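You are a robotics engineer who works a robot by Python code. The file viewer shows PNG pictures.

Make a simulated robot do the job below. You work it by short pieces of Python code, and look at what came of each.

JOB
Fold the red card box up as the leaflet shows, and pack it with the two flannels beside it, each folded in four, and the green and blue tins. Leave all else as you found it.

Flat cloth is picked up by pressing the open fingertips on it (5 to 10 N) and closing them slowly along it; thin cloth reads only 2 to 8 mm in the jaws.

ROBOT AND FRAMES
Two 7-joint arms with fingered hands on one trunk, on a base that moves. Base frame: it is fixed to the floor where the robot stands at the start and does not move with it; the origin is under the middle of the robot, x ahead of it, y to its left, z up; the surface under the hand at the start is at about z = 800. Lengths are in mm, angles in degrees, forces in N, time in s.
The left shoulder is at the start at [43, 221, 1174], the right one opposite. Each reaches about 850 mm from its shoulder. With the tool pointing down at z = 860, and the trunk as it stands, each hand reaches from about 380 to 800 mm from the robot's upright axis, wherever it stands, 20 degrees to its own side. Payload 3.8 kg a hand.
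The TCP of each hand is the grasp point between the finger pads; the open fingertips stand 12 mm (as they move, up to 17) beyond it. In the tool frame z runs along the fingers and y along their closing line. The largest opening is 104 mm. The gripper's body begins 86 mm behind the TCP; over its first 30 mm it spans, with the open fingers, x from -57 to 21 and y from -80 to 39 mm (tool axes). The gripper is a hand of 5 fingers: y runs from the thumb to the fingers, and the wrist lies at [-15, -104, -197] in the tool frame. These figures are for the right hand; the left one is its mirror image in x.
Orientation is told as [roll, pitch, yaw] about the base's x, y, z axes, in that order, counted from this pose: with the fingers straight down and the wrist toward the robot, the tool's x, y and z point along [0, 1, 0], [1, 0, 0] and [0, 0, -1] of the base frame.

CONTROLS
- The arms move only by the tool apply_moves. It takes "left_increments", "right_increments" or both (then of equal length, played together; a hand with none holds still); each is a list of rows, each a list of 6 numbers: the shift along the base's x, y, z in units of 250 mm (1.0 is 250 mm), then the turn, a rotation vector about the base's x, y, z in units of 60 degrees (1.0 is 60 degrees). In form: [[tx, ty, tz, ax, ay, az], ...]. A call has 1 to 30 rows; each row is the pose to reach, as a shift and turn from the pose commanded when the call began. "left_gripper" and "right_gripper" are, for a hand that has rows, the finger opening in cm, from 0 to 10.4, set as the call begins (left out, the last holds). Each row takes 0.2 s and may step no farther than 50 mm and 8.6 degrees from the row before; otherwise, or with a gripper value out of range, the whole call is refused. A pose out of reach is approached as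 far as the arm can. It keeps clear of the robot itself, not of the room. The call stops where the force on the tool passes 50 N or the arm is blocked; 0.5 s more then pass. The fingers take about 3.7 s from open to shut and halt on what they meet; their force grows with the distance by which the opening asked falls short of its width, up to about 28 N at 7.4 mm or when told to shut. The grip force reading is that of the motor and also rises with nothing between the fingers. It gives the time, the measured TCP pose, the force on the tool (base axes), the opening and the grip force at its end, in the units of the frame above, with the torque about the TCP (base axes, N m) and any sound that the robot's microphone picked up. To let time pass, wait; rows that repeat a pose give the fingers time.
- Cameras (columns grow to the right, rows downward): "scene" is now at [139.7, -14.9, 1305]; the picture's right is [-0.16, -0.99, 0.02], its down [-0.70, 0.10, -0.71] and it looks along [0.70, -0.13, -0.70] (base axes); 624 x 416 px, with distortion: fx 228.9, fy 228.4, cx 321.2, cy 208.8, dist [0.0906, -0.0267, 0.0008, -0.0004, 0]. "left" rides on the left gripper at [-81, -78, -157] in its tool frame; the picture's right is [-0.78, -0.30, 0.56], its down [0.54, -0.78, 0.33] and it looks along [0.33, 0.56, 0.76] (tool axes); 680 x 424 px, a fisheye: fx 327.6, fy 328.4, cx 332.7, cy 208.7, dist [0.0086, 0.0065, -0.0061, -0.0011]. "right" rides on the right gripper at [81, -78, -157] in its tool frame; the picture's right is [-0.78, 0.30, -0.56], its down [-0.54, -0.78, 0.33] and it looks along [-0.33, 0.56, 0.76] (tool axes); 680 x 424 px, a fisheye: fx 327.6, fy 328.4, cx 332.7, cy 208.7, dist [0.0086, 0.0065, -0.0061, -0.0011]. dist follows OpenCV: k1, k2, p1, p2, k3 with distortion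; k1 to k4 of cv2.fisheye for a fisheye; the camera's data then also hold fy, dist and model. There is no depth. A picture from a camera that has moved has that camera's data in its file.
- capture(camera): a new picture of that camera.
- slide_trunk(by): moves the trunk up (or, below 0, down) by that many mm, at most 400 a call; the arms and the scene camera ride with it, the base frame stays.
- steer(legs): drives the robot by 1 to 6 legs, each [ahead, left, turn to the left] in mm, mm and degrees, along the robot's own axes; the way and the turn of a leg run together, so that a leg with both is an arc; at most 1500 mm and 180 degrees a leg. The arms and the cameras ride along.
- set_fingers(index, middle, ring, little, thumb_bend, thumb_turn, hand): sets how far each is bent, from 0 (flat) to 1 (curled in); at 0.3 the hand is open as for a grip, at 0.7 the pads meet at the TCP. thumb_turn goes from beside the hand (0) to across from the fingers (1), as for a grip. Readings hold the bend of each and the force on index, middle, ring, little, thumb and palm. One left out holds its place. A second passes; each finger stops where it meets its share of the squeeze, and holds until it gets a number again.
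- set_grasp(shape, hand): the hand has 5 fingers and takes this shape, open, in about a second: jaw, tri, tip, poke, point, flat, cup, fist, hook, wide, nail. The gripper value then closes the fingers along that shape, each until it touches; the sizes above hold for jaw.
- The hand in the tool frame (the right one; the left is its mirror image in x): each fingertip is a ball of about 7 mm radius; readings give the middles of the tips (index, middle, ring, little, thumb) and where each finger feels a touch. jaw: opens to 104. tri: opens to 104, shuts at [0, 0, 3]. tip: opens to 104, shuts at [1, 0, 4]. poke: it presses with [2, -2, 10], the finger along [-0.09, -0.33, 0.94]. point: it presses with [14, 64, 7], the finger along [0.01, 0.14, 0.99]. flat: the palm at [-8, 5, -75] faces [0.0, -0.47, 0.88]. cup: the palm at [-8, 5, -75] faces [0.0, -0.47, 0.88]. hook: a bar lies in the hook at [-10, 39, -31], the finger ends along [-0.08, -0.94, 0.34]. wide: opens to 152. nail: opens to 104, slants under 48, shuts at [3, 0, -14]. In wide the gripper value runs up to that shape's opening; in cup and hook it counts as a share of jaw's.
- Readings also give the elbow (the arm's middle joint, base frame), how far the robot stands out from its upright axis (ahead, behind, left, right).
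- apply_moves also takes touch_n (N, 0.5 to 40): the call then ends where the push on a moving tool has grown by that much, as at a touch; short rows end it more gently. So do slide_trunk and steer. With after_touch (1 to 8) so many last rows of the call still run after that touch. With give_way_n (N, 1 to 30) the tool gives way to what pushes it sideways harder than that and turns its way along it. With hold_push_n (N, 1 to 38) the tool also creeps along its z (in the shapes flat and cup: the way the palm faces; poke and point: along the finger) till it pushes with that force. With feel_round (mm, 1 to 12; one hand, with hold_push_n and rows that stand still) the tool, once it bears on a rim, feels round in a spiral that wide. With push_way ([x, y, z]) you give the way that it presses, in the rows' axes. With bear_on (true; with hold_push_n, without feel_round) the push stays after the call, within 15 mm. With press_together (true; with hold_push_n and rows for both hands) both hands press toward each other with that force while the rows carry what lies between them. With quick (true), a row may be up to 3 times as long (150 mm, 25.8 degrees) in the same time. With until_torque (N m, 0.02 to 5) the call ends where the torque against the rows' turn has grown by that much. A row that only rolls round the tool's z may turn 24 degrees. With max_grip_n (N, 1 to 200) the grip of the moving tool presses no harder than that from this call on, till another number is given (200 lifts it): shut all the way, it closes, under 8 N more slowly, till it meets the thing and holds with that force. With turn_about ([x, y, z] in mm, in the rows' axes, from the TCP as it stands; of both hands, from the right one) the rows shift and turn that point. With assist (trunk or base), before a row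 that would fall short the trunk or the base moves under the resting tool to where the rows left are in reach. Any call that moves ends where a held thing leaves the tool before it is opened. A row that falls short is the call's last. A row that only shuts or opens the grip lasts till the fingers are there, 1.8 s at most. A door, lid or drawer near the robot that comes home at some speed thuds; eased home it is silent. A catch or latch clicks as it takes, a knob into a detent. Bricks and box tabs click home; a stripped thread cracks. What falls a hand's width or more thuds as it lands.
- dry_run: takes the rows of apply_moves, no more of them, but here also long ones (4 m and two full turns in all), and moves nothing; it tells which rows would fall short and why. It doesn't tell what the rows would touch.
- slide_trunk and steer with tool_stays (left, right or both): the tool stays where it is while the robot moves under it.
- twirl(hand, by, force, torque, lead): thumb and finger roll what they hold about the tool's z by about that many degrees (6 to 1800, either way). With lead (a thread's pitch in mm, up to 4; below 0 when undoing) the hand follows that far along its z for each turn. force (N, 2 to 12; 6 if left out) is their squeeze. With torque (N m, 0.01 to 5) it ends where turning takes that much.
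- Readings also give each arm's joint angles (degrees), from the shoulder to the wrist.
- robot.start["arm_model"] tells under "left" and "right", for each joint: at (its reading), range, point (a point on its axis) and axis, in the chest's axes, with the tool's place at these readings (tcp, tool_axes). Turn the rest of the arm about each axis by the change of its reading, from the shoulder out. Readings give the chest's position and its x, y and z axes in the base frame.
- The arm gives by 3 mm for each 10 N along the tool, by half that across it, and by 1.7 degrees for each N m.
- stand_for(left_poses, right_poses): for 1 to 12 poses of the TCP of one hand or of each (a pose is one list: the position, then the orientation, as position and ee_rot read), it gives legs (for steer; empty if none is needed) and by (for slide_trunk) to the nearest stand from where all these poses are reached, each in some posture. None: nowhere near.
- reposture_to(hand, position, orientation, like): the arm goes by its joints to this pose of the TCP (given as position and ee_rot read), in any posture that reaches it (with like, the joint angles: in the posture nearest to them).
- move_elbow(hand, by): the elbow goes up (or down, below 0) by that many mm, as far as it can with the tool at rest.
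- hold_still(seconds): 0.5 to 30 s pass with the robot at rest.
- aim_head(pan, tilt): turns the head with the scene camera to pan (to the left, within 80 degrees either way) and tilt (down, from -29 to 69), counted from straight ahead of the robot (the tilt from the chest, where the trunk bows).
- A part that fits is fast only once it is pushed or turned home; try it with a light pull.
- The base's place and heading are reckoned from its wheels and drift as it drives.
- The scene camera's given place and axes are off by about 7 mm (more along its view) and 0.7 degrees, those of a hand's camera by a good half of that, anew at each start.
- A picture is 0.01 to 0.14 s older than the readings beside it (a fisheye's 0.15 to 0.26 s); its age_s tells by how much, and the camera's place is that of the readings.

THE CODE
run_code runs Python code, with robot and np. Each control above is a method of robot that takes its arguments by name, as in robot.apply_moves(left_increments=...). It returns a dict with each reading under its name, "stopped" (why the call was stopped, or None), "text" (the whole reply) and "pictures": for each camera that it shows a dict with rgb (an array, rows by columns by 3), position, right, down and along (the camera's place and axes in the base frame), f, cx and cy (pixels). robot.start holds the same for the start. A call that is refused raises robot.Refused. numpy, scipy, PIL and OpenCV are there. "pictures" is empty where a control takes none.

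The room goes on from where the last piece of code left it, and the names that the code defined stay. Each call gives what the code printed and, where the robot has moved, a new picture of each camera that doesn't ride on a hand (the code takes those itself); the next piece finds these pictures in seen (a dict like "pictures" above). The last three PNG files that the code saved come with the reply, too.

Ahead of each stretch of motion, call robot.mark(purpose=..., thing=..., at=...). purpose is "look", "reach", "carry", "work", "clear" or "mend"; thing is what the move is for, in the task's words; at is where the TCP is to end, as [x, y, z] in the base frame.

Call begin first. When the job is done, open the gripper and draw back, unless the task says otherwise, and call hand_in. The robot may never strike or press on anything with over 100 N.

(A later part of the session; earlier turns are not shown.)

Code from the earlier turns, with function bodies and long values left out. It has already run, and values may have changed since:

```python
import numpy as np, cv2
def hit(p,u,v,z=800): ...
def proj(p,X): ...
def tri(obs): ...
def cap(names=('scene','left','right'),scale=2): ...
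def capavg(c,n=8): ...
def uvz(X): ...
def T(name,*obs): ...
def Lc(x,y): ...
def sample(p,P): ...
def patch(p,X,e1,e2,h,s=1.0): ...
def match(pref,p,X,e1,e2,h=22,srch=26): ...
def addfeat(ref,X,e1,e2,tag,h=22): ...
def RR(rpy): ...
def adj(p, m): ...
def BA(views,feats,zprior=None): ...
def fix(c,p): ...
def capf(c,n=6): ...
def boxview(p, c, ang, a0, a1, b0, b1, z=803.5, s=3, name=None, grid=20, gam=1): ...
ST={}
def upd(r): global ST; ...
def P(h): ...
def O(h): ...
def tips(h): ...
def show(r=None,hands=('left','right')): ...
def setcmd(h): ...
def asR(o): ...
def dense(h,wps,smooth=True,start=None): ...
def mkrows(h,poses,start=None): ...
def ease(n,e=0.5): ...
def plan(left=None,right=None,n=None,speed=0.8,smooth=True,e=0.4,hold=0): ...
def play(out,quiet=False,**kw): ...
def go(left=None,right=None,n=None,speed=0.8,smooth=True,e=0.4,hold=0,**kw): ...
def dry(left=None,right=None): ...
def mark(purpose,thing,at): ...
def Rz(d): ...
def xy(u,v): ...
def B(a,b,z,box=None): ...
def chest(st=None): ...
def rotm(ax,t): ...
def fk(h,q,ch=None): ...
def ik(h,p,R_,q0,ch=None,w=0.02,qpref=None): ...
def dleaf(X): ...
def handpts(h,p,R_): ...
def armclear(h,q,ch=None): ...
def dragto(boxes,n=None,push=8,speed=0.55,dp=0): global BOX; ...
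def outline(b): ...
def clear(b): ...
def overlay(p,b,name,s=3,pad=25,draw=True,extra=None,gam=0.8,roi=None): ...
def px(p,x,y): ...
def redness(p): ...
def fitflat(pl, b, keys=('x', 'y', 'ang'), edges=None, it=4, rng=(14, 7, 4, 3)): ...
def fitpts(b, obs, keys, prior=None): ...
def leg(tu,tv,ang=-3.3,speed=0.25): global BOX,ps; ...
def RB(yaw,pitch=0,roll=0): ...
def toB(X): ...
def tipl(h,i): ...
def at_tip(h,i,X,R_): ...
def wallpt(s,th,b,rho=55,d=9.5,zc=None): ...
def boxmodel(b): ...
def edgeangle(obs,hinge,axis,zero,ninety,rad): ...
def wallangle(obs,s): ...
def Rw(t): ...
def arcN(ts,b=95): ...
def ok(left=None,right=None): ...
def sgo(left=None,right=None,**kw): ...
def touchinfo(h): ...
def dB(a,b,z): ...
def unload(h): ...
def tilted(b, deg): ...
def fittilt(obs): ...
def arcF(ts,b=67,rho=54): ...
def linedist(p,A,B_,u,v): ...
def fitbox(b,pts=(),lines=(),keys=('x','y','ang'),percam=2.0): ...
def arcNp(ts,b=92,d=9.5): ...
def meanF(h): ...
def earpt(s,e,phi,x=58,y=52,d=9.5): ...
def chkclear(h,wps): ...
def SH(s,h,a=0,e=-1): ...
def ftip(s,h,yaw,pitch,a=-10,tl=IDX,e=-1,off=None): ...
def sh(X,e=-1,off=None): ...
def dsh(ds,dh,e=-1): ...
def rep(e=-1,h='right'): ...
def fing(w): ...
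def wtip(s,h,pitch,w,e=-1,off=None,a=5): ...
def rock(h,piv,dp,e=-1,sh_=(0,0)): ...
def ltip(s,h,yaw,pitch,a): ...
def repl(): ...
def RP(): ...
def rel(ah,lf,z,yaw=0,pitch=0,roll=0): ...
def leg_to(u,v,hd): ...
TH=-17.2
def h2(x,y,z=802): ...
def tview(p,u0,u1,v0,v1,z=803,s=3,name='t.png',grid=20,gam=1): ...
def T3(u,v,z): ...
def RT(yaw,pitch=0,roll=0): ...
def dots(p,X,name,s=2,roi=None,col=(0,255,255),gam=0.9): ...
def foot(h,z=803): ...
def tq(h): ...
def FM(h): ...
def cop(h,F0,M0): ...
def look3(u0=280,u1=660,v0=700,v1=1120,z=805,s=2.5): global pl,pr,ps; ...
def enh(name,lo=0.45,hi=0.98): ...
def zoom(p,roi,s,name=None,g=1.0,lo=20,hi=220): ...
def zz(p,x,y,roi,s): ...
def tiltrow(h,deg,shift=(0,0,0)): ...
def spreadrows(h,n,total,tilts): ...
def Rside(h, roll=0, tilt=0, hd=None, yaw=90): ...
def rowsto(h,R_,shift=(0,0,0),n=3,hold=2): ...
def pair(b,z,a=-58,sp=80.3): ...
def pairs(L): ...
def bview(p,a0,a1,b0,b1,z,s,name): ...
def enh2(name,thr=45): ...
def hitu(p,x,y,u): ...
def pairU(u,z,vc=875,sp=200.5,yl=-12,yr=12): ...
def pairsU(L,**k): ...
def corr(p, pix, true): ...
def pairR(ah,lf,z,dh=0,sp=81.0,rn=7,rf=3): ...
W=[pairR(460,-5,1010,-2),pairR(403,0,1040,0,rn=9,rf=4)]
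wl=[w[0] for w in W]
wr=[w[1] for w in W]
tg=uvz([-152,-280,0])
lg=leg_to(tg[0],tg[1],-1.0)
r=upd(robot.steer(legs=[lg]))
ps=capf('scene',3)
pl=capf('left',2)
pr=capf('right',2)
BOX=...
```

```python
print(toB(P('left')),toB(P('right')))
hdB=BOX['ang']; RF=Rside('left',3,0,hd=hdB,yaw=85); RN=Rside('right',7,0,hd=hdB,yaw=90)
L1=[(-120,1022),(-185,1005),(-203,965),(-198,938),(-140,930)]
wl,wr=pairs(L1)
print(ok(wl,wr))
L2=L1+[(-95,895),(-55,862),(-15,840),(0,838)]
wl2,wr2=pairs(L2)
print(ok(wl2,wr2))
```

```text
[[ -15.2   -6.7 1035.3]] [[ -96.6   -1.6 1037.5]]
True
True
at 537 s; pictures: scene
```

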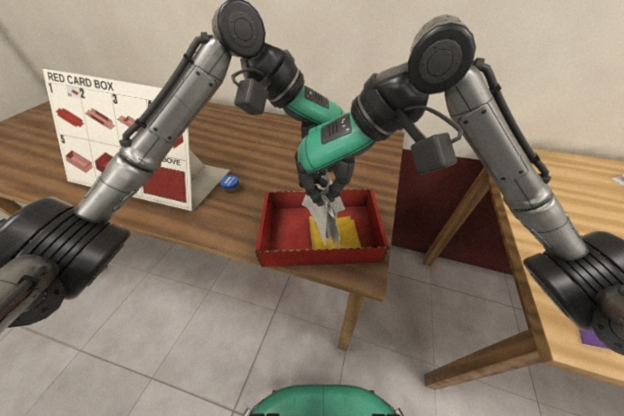

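```python
mark('carry','grey flannel',B(-58,3,838))
r=go(left=wl,right=wr,speed=0.6)
ps=capf('scene'); pr=capf('right'); pl=capf('left')
overlay(ps,BOX,'a.png',s=6,roi=(240,450,140,290),draw=False)
overlay(pr,BOX,'b.png',s=2,roi=(0,680,0,424),draw=False)
overlay(pl,BOX,'c.png',s=2,roi=(0,680,0,424),draw=False)
```

```text
t 539.7 stopped: None | base [-154.4, -298.1, -1.5] chest [-153.9, -299.4, 1178.7]
  left [367.2, -443.4, 928.5] [3.1, -0.2, -83.7] F [0.0, 0.6, -0.2] w 0.0 jaw ff [0.0, 0.0, 0.0, 0.1, 0.1, 0.0] elb [172.1, -70.0, 1091.0] q [78.2, 8.7, -71.9, 71.7, 81.2, -63.0, -27.1]
  right [286.9, -440.3, 930.4] [-6.9, 0.1, 91.7] F [0.3, -0.1, 0.0] w 0.0 jaw ff [0.0, 0.0, 0.0, 0.0, 0.0, 0.1] elb [25.0, -700.9, 992.9] q [39.3, 39.5, -26.1, 110.2, 80.3, -89.7, -51.6]
   > left joints allow a turn about the tool's z of: [40.0, -80.0]
   > right joints allow a turn about the tool's z of: [150.0, -80.0]
a.png origin 240 140 scale 6
b.png origin 0 0 scale 2
c.png origin 0 0 scale 2
at 540 s; pictures: scene, a.png, b.png, c.png
```

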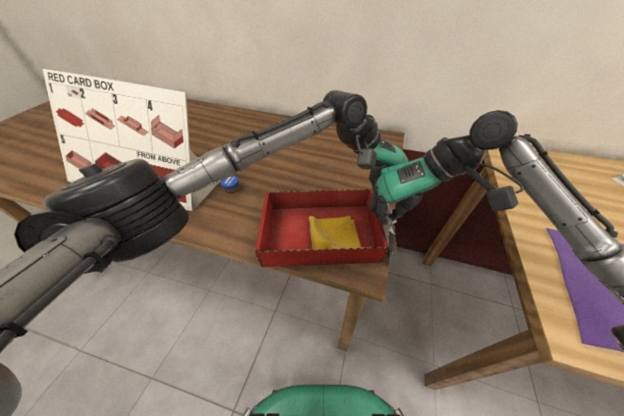

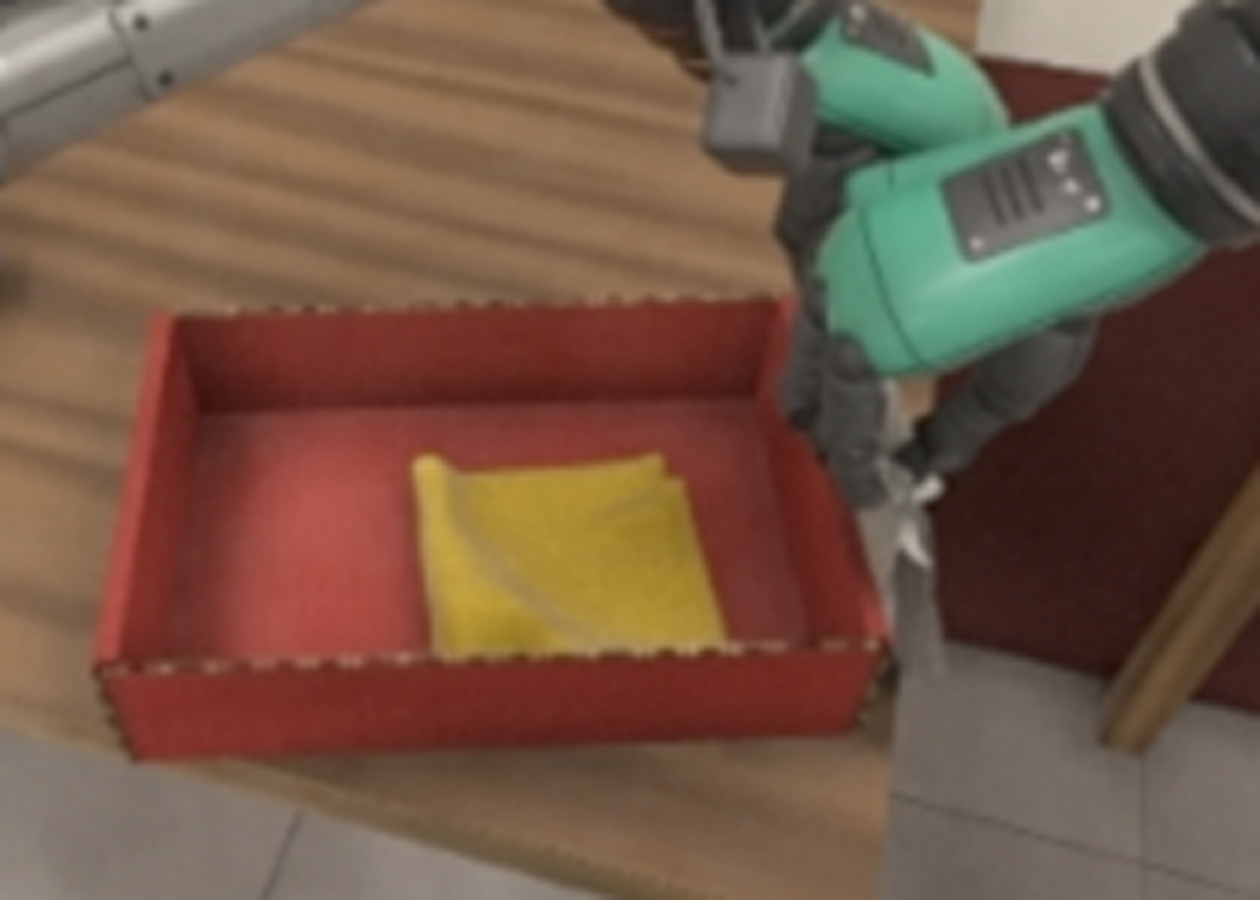

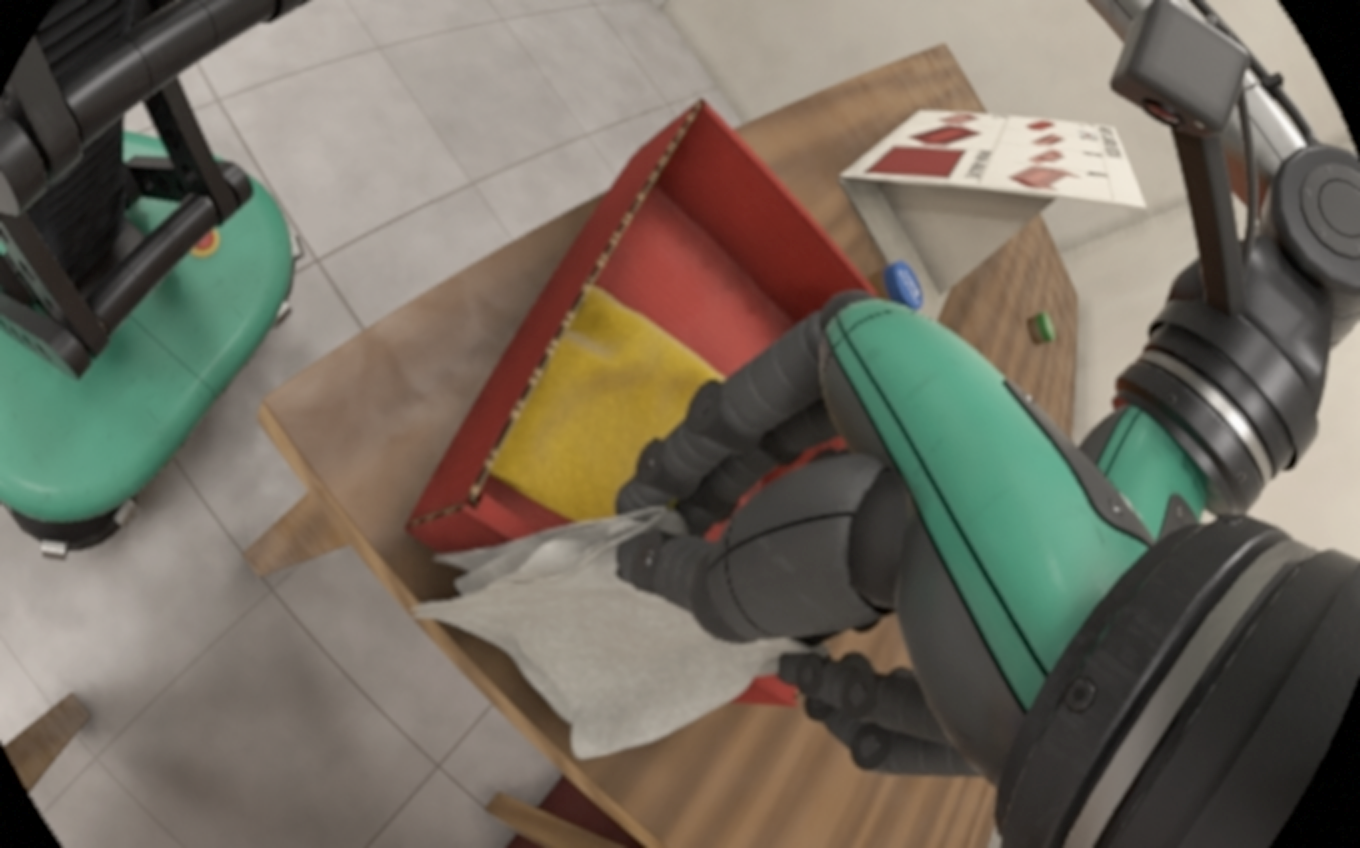

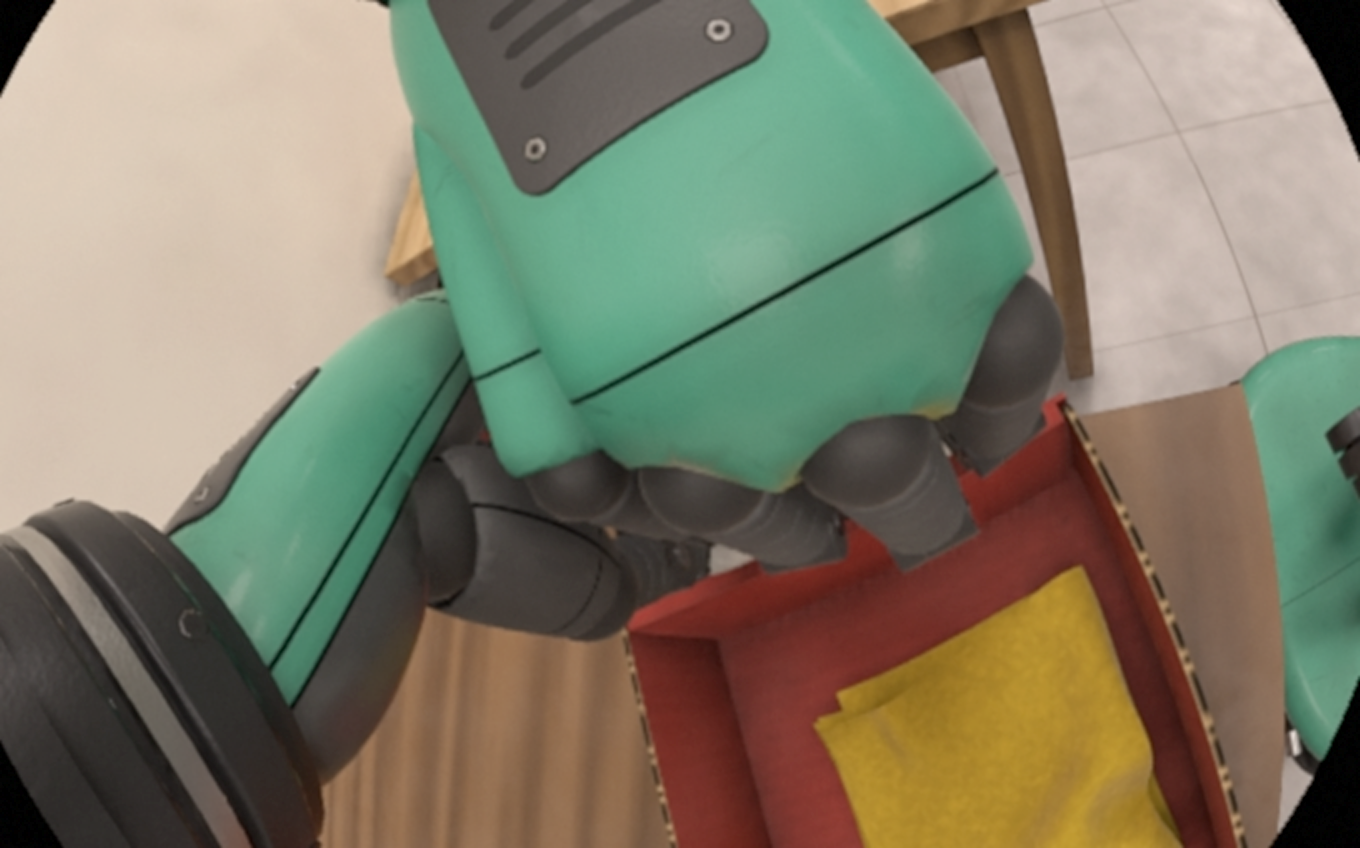

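```python
print(toB(tri([px(ps,940,672),px(pr,415,612)])))
for nm,(x,y) in dict(c1=(415,612),c2=(438,560),c3=(457,583),sp=(580,755)).items():
    print(nm,[np.round(toB(hit(pr,*px(pr,x,y)[1:],z)),0).tolist() for z in (815,830,845)])
```

```text
Traceback (most recent call last):
  File "code212", line 1, in <module>
    print(toB(tri([px(ps,940,672),px(pr,415,612)])))
          ~~~^^^^^^^^^^^^^^^^^^^^^^^^^^^^^^^^^^^^^^
  File "code31", line 3, in toB
    def toB(X): X=np.atleast_2d(X); return np.round((X-[*BOX['c'],0])@Rz(BOX['ang']),1)
                  ~~~~~~~~~~~~~^^^
ValueError: setting an array element with a sequence. The requested array has an inhomogeneous shape after 1 dimensions. The detected shape was (2,) + inhomogeneous part.
at 540 s; pictures: none, as the robot has not moved
```

```python
t=tri([px(ps,940,672),px(pr,415,612)]);print(t); print(toB(t[0]))
for nm,(x,y) in dict(c1=(415,612),c2=(438,560),c3=(457,583),sp=(580,755)).items():
    print(nm,[np.round(toB(hit(pr,*px(pr,x,y)[1:],z)),0).tolist() for z in (815,830,845)])
```

```text
(array([ 264.28, -479.37,  827.92]), [array([-0.3, -0.4]), array([-1.3, -0.1])])
[[ -81.3 -175.7  827.9]]
c1 [[[-76.0, -173.0, 815.0]], [[-81.0, -176.0, 830.0]], [[-86.0, -178.0, 845.0]]]
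c2 [[[-77.0, -149.0, 815.0]], [[-82.0, -153.0, 830.0]], [[-86.0, -157.0, 845.0]]]
c3 [[[-65.0, -153.0, 815.0]], [[-71.0, -157.0, 830.0]], [[-76.0, -161.0, 845.0]]]
sp [[[23.0, -197.0, 815.0]], [[12.0, -198.0, 830.0]], [[2.0, -200.0, 845.0]]]
at 540 s; pictures: none, as the robot has not moved
```

```python
L=[(-95,897,-52),(-55,864,-52),(-15,842,-53),(2,839,-54)]
wl,wr=pairs(L)
assert ok(wl,wr)
r=go(left=wl,right=wr,speed=0.35,touch_n=None) if False else go(left=wl,right=wr,speed=0.35)
ps=capf('scene'); pr=capf('right'); pl=capf('left')
overlay(ps,BOX,'a.png',s=6,roi=(240,450,140,290),draw=False)
overlay(pr,BOX,'b.png',s=2,roi=(0,680,0,424),draw=False)
overlay(pl,BOX,'c.png',s=2,roi=(0,680,0,424),draw=False)
```

```text
t 542.9 stopped: None | base [-154.4, -298.1, -1.5] chest [-154.0, -299.5, 1178.5]
  left [366.5, -301.6, 837.3] [3.1, -0.1, -83.7] F [-0.4, 0.6, 0.0] w 0.0 jaw ff [0.0, 0.0, 0.0, 0.0, 0.0, 0.0] elb [129.0, 37.9, 1048.9] q [66.2, 30.3, -70.5, 83.5, 84.5, -58.1, -40.4]
  right [286.6, -297.8, 839.6] [-7.0, 0.2, 91.5] F [0.7, -0.2, 0.1] w 0.0 jaw ff [0.0, 0.0, 0.0, 0.0, 0.0, 0.1] elb [45.8, -617.9, 951.9] q [39.3, 22.3, -43.3, 101.4, 61.2, -78.2, -46.4]
   > left joints allow a turn about the tool's z of: [80.0, -80.0]
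   > right joints allow a turn about the tool's z of: [130.0, -80.0]
a.png origin 240 140 scale 6
b.png origin 0 0 scale 2
c.png origin 0 0 scale 2
at 543 s; pictures: scene, a.png, b.png, c.png
```

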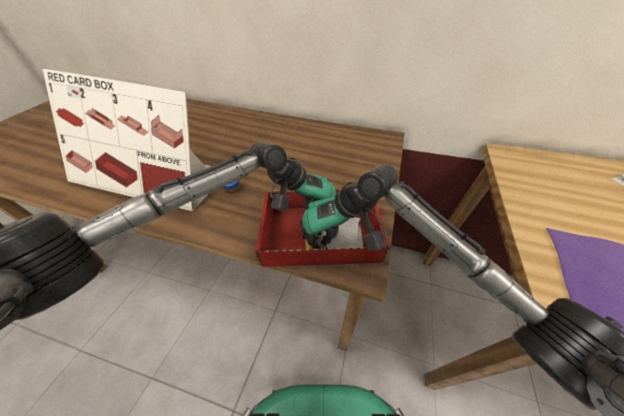

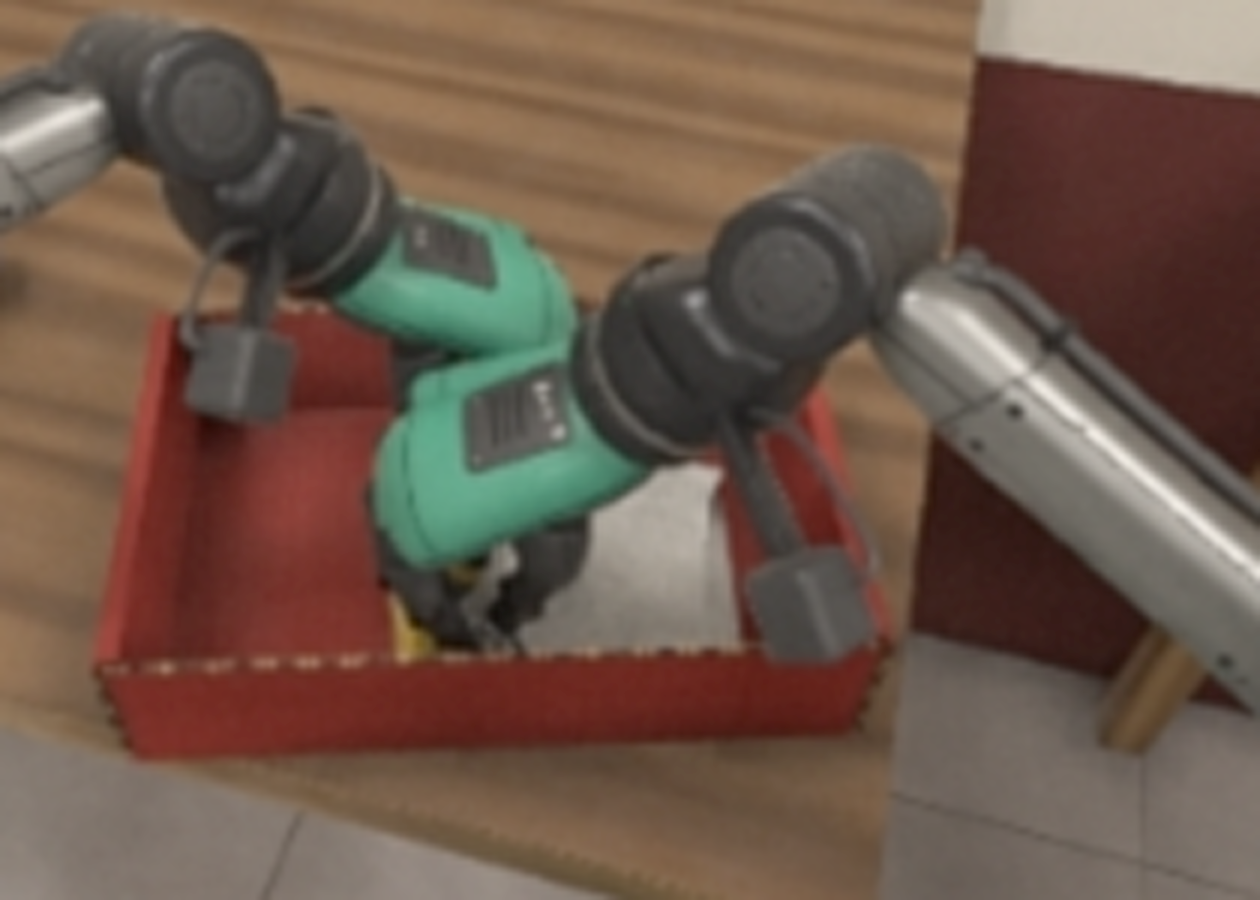

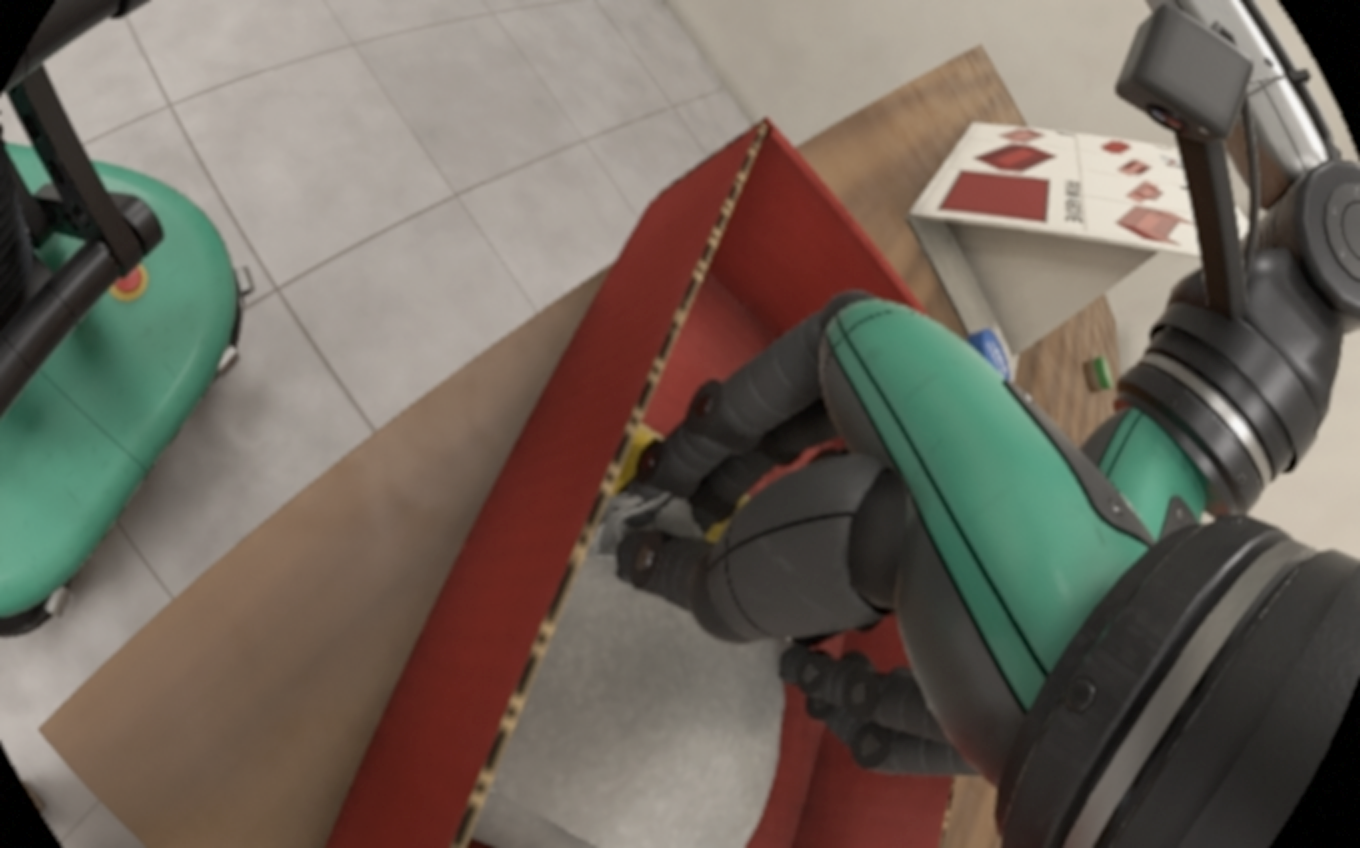

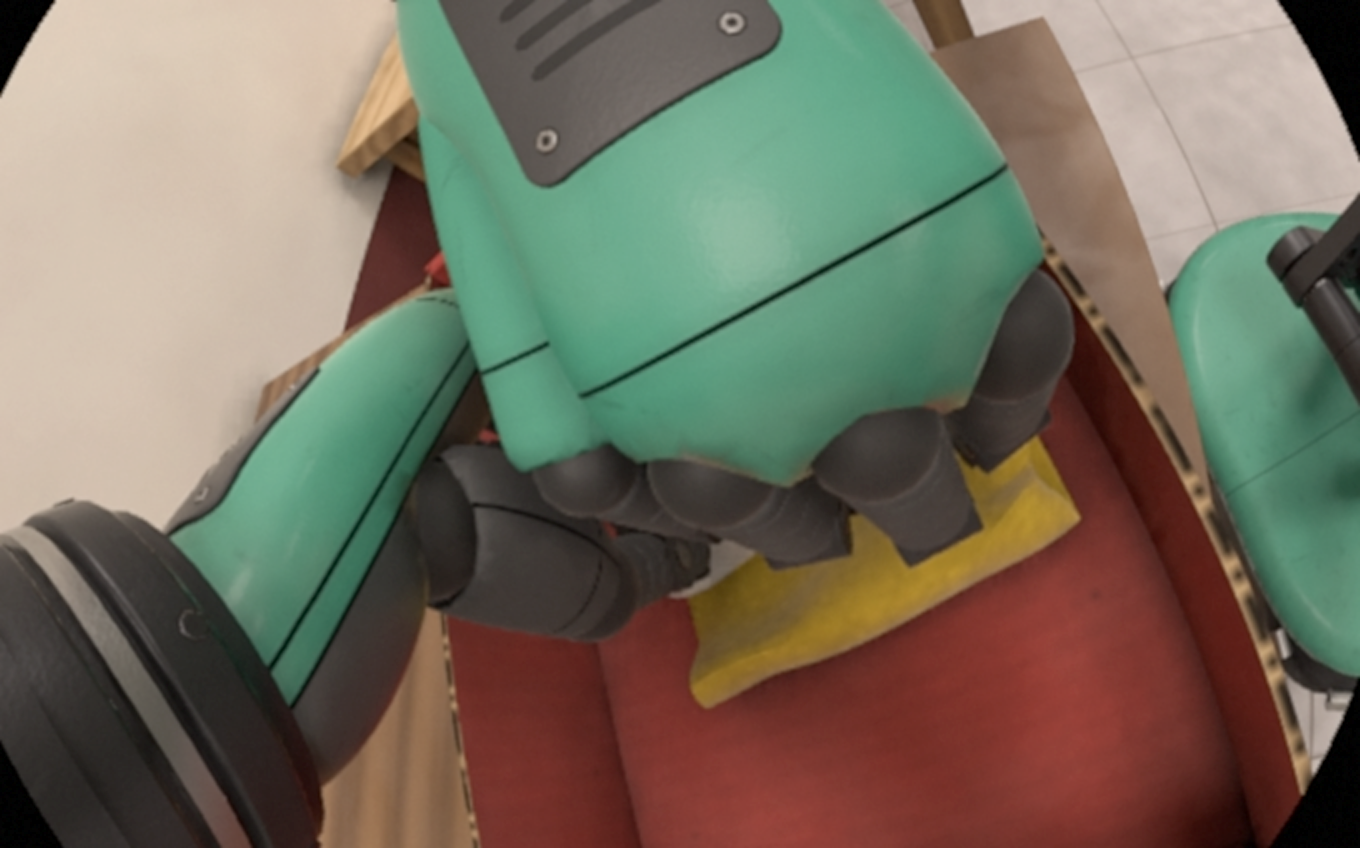

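```python
for x,y in [(705,705),(1080,520)]: print(toB(hit(pl,*px(pl,x,y)[1:],810)))
mark('clear','grey flannel',B(-54,15,940))
l0,r0=pair(2,839,-54)
seq=[(2,839,-54)]*2+[(5,839,-54),(9,839,-54),(13,840,-54),(14,842,-54),(15,850,-54),(15,866,-54),(15,888,-54),(15,910,-54)]
wl,wr=pairs(seq)
r=play({'left':wl,'right':wr},left_gripper=3.4,right_gripper=3.4)
ps=capf('scene'); pr=capf('right'); pl=capf('left')
overlay(ps,BOX,'a.png',s=6,roi=(240,450,140,290),draw=False)
overlay(pr,BOX,'b.png',s=2,roi=(0,680,0,424),draw=False)
overlay(pl,BOX,'c.png',s=2,roi=(0,680,0,424),draw=False)
```

```text
[[ 45.9  49.  810. ]]
[[-76.7  43.3 810. ]]
t 546.0 stopped: None | base [-154.4, -298.1, -1.5] chest [-154.4, -299.8, 1178.6]
  left [366.8, -288.8, 908.1] [3.1, 0.0, -83.7] F [0.2, 0.8, -0.4] w 34.7 jaw ff [0.0, 0.0, 0.0, 0.1, 0.0, 0.1] elb [132.9, 54.0, 1078.0] q [71.9, 33.8, -68.1, 88.9, 88.0, -64.3, -36.6]
  right [286.2, -286.1, 910.8] [-7.1, 0.1, 91.6] F [-0.2, -0.1, -0.1] w 36.2 jaw ff [0.0, 0.0, 0.0, 0.0, 0.1, 0.0] elb [73.0, -607.0, 971.0] q [45.8, 19.8, -41.7, 104.9, 63.3, -85.7, -39.4]
   > left joints allow a turn about the tool's z of: [130.0, -80.0]
   > right joints allow a turn about the tool's z of: [130.0, -80.0]
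a.png origin 240 140 scale 6
b.png origin 0 0 scale 2
c.png origin 0 0 scale 2
at 546 s; pictures: scene, a.png, b.png, c.png
```

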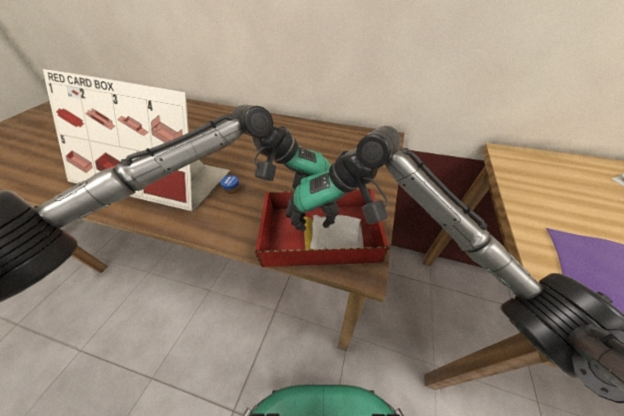

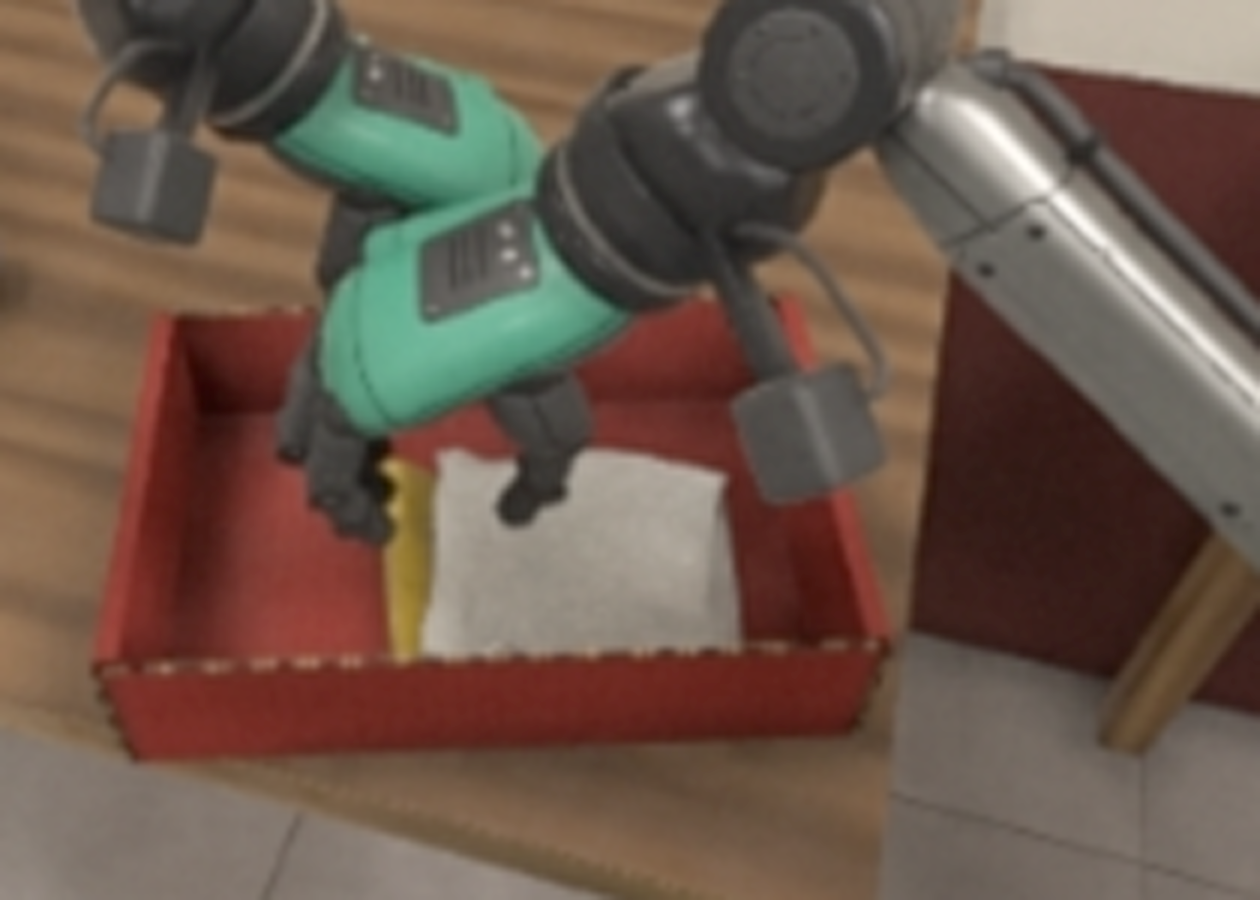

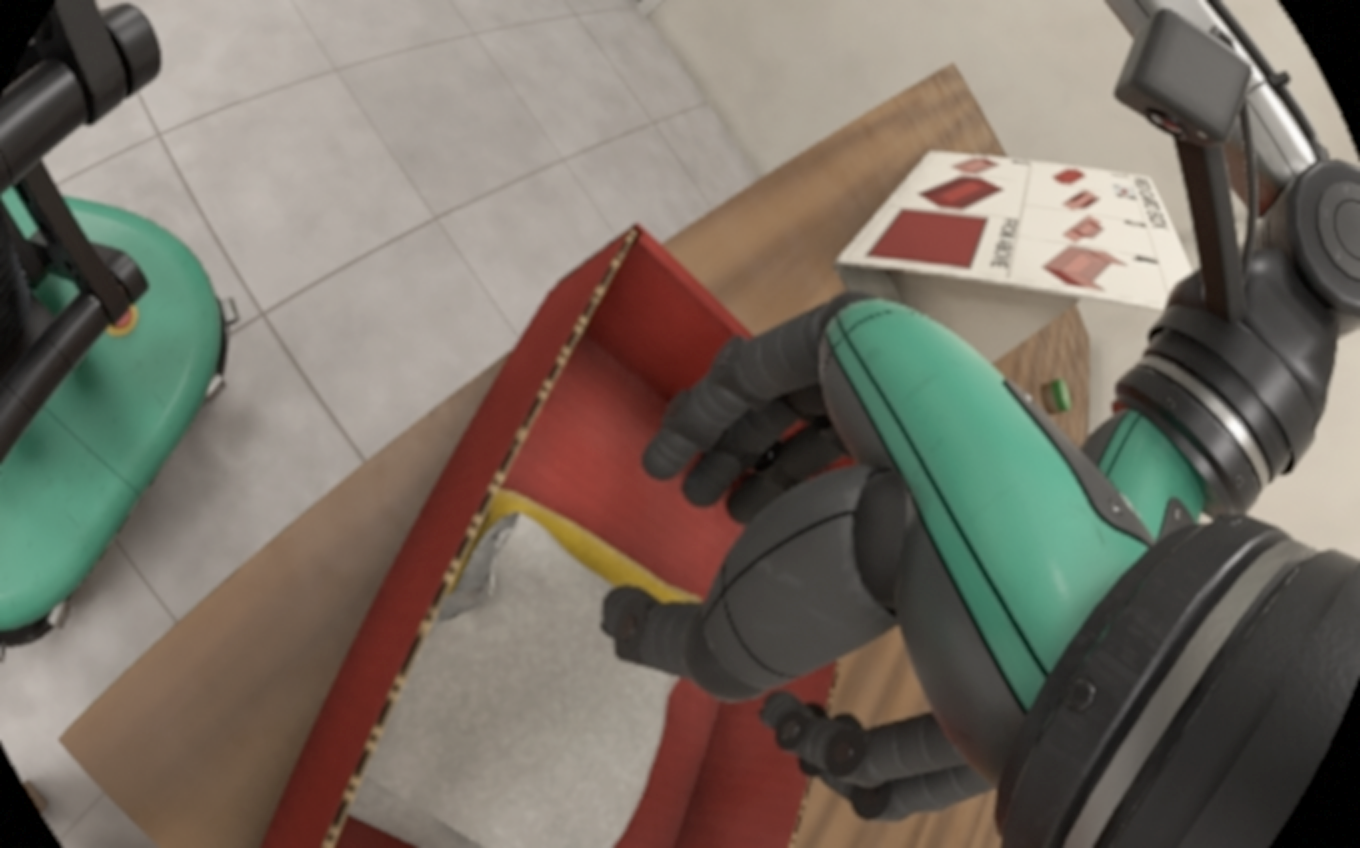

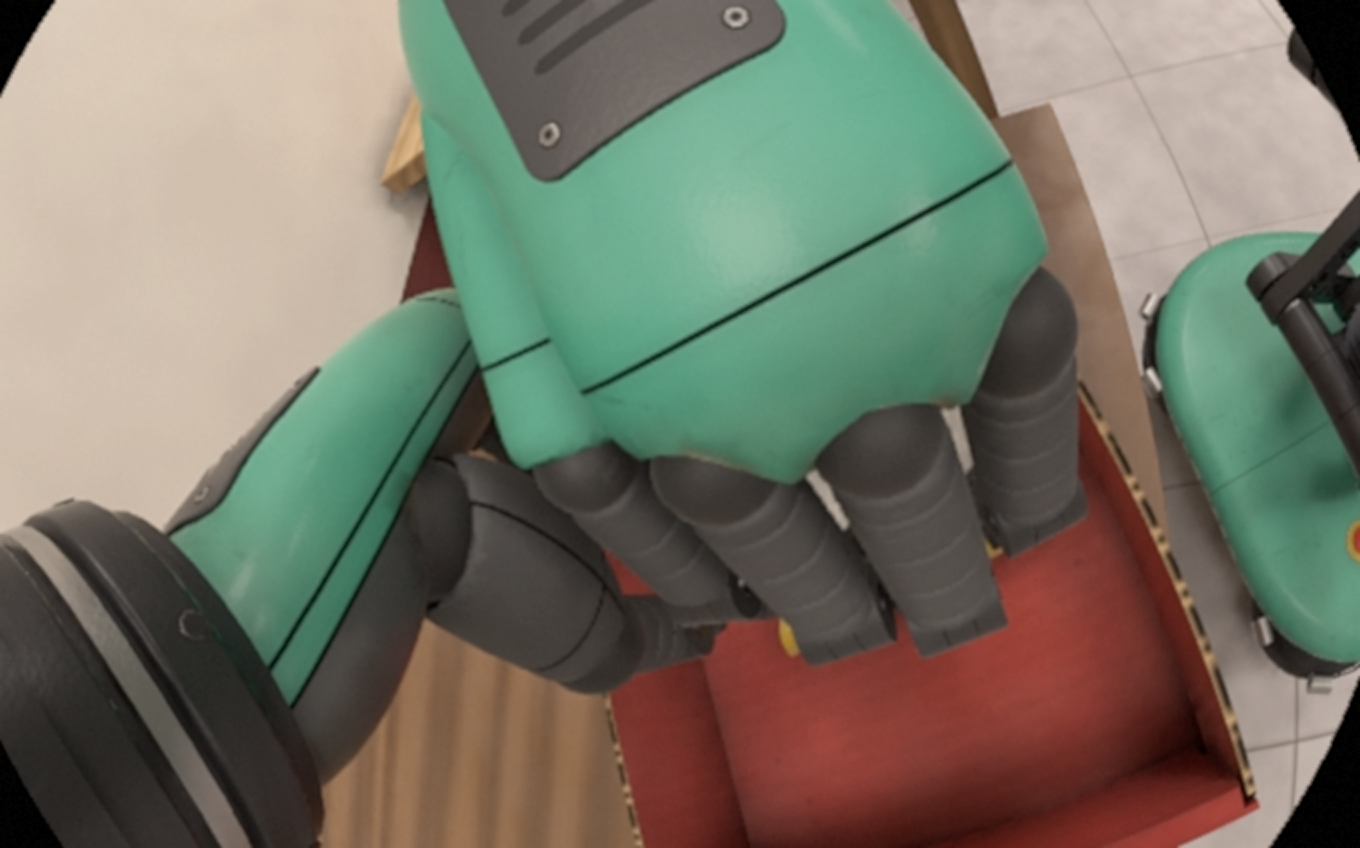

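```python
print({k:v for k,v in ST.items() if k not in('pictures','text') and not isinstance(v,dict)})
print(uvz(np.array([*RP()[0][:2],0])),RP()[1])
print(toB(hit(ps,*px(ps,725,478)[1:],818)),toB(hit(ps,*px(ps,440,452)[1:],822)),toB(hit(ps,*px(ps,385,460)[1:],810)))
g=hit(pr,*px(pr,1060,395)[1:],825); print('green',g,uvz(g))
```

```text
{'stopped': None, 'clock': 546.0, 'left_position': [366.8, -288.8, 908.1], 'left_ee_rot': [3.1, 0.0, -83.7], 'left_contact_force': [0.2, 0.8, -0.4], 'left_moment': [-0.13, 0.01, 0.0], 'left_grip_width': 34.7, 'left_grasp_force': 0.0, 'left_shape': 'jaw', 'left_bend': [0.58, 0.57, 0.57, 0.57, 0.57, 1.0], 'left_finger forces': [0.0, 0.0, 0.0, 0.1, 0.0, 0.1], 'left_fingertips': [[-6.0, 23.8, 4.3], [10.4, 24.1, 4.1], [26.2, 24.2, 0.7], [41.7, 25.7, -12.1], [-0.3, -25.4, 3.2]], 'left_joint angles': [71.9, 33.8, -68.1, 88.9, 88.0, -64.3, -36.6], 'left_elbow': [132.9, 54.0, 1078.0], 'right_position': [286.2, -286.1, 910.8], 'right_ee_rot': [-7.1, 0.1, 91.6], 'right_contact_force': [-0.2, -0.1, -0.1], 'right_moment': [0.01, -0.02, -0.02], 'right_grip_width': 36.2, 'right_grasp_force': 0.0, 'right_shape': 'jaw', 'right_bend': [0.57, 0.57, 0.56, 0.57, 0.55, 1.0], 'right_finger forces': [0.0, 0.0, 0.0, 0.0, 0.1, 0.0], 'right_fingertips': [[5.3, 24.2, 4.2], [-11.2, 24.2, 4.4], [-26.7, 25.5, 0.7], [-43.4, 27.8, -11.9], [0.1, -25.9, 3.4]], 'right_joint angles': [45.8, 19.8, -41.7, 104.9, 63.3, -85.7, -39.4], 'right_elbow': [73.0, -607.0, 971.0], "left joints allow a turn about the tool's z of": [130.0, -80.0], "right joints allow a turn about the tool's z of": [130.0, -80.0], 'trunk travel left (down, up)': [-250.0, 206.0], 'robot x, y, heading': [-154.4, -298.1, -1.5], 'stands out': [580.0, 370.0, 440.0, 370.0], 'chest position': [-154.4, -299.8, 1178.6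], 'chest axes': [[0.9934, -0.0245, -0.1123], [0.0246, 0.9997, 0.0], [0.1122, -0.0027, 0.9937]], 'head pan, tilt': [0.0, 42.0]}
[ -59.3 -330.4    0. ] -1.5
[[  26.6 -110.2  818. ]] [[ 44.7  18.3 822. ]] [[ 51.1  44.1 810. ]]
green [957.7  362.12 825.  ] [807.8 629.1 825. ]
at 546 s; pictures: none, as the robot has not moved
```

```python
def asif(stand,p,R_):
    # pose as seen from another stand (u,v,hd), put at the present stand
    o,h0=RP(); o2=np.array([*xy(stand[0],stand[1])[:2],0]); Q=Rz(h0-stand[2])
    return (o+Q@(np.array(p,float)-o2),Q@asR(R_))
SG=(25,770,TH-38)
for yaw in(-15,-30,-45):
    w=[rel(330,400,1000,10),asif(SG,T3(740,680,930),RT(yaw,0,0)),asif(SG,T3(800,600,900),RT(yaw,0,0)),asif(SG,T3(800,600,818),RT(yaw,0,0))]
    print(yaw); dry(left=w)
```

```text
-15
dry: every row is in reach
left fingertips at the last pose, as now bent (base frame): [[594.0, 29.0, 814.0], [588.0, 45.0, 814.0], [582.0, 60.0, 818.0], [578.0, 74.0, 830.0], [546.0, 17.0, 815.0]]
-30
dry: every row is in reach
left fingertips at the last pose, as now bent (base frame): [[594.0, 23.0, 814.0], [592.0, 39.0, 814.0], [590.0, 55.0, 818.0], [591.0, 71.0, 830.0], [545.0, 23.0, 815.0]]
-45
dry: every row is in reach
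left fingertips at the last pose, as now bent (base frame): [[592.0, 16.0, 814.0], [595.0, 33.0, 814.0], [597.0, 49.0, 818.0], [601.0, 64.0, 830.0], [545.0, 30.0, 815.0]]
at 546 s; pictures: scene
```

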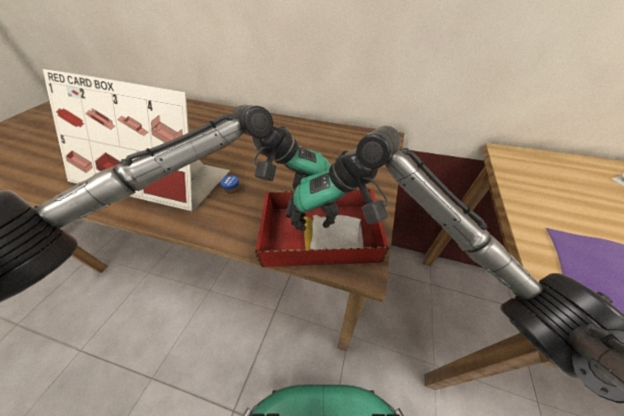

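```python
mark('clear','grey flannel',rel(330,400,1000)[0])
wl=[(B(32,40,925),RF),(B(40,120,945),Rside('left',3,0,hd=hdB,yaw=72))]
wr=[(B(-56,-10,925),RN),(B(-40,-125,945),Rside('right',3,0,hd=hdB,yaw=78))]
r=sgo(left=wl,right=wr,speed=0.6)
ps=capf('scene'); pr=capf('right'); pl=capf('left')
overlay(ps,BOX,'a.png',s=6,roi=(240,450,140,290),draw=False)
overlay(pr,BOX,'b.png',s=2,roi=(0,680,0,424),draw=False)
overlay(pl,BOX,'c.png',s=2,roi=(0,680,0,424),draw=False)
```

```text
t 547.5 stopped: None | base [-154.4, -298.1, -1.5] chest [-154.1, -300.3, 1177.9]
  left [377.1, -180.9, 945.0] [3.1, -0.8, -70.5] F [0.4, 0.9, -0.1] w 34.7 jaw ff [0.0, 0.1, 0.0, 0.1, 0.1, 0.0] elb [89.2, 123.9, 1099.0] q [71.7, 50.5, -63.3, 97.2, 91.0, -64.0, -30.7]
  right [304.0, -428.4, 945.5] [-3.1, -0.8, 79.6] F [0.1, -0.1, 0.1] w 36.2 jaw ff [0.0, 0.0, 0.0, 0.1, 0.0, 0.0] elb [39.1, -682.0, 986.1] q [41.3, 34.7, -24.6, 108.8, 74.6, -90.9, -38.6]
   > left joints allow a turn about the tool's z of: [140.0, -190.0]
   > right joints allow a turn about the tool's z of: [100.0, -150.0]
a.png origin 240 140 scale 6
b.png origin 0 0 scale 2
c.png origin 0 0 scale 2
at 547 s; pictures: scene, a.png, b.png, c.png
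```

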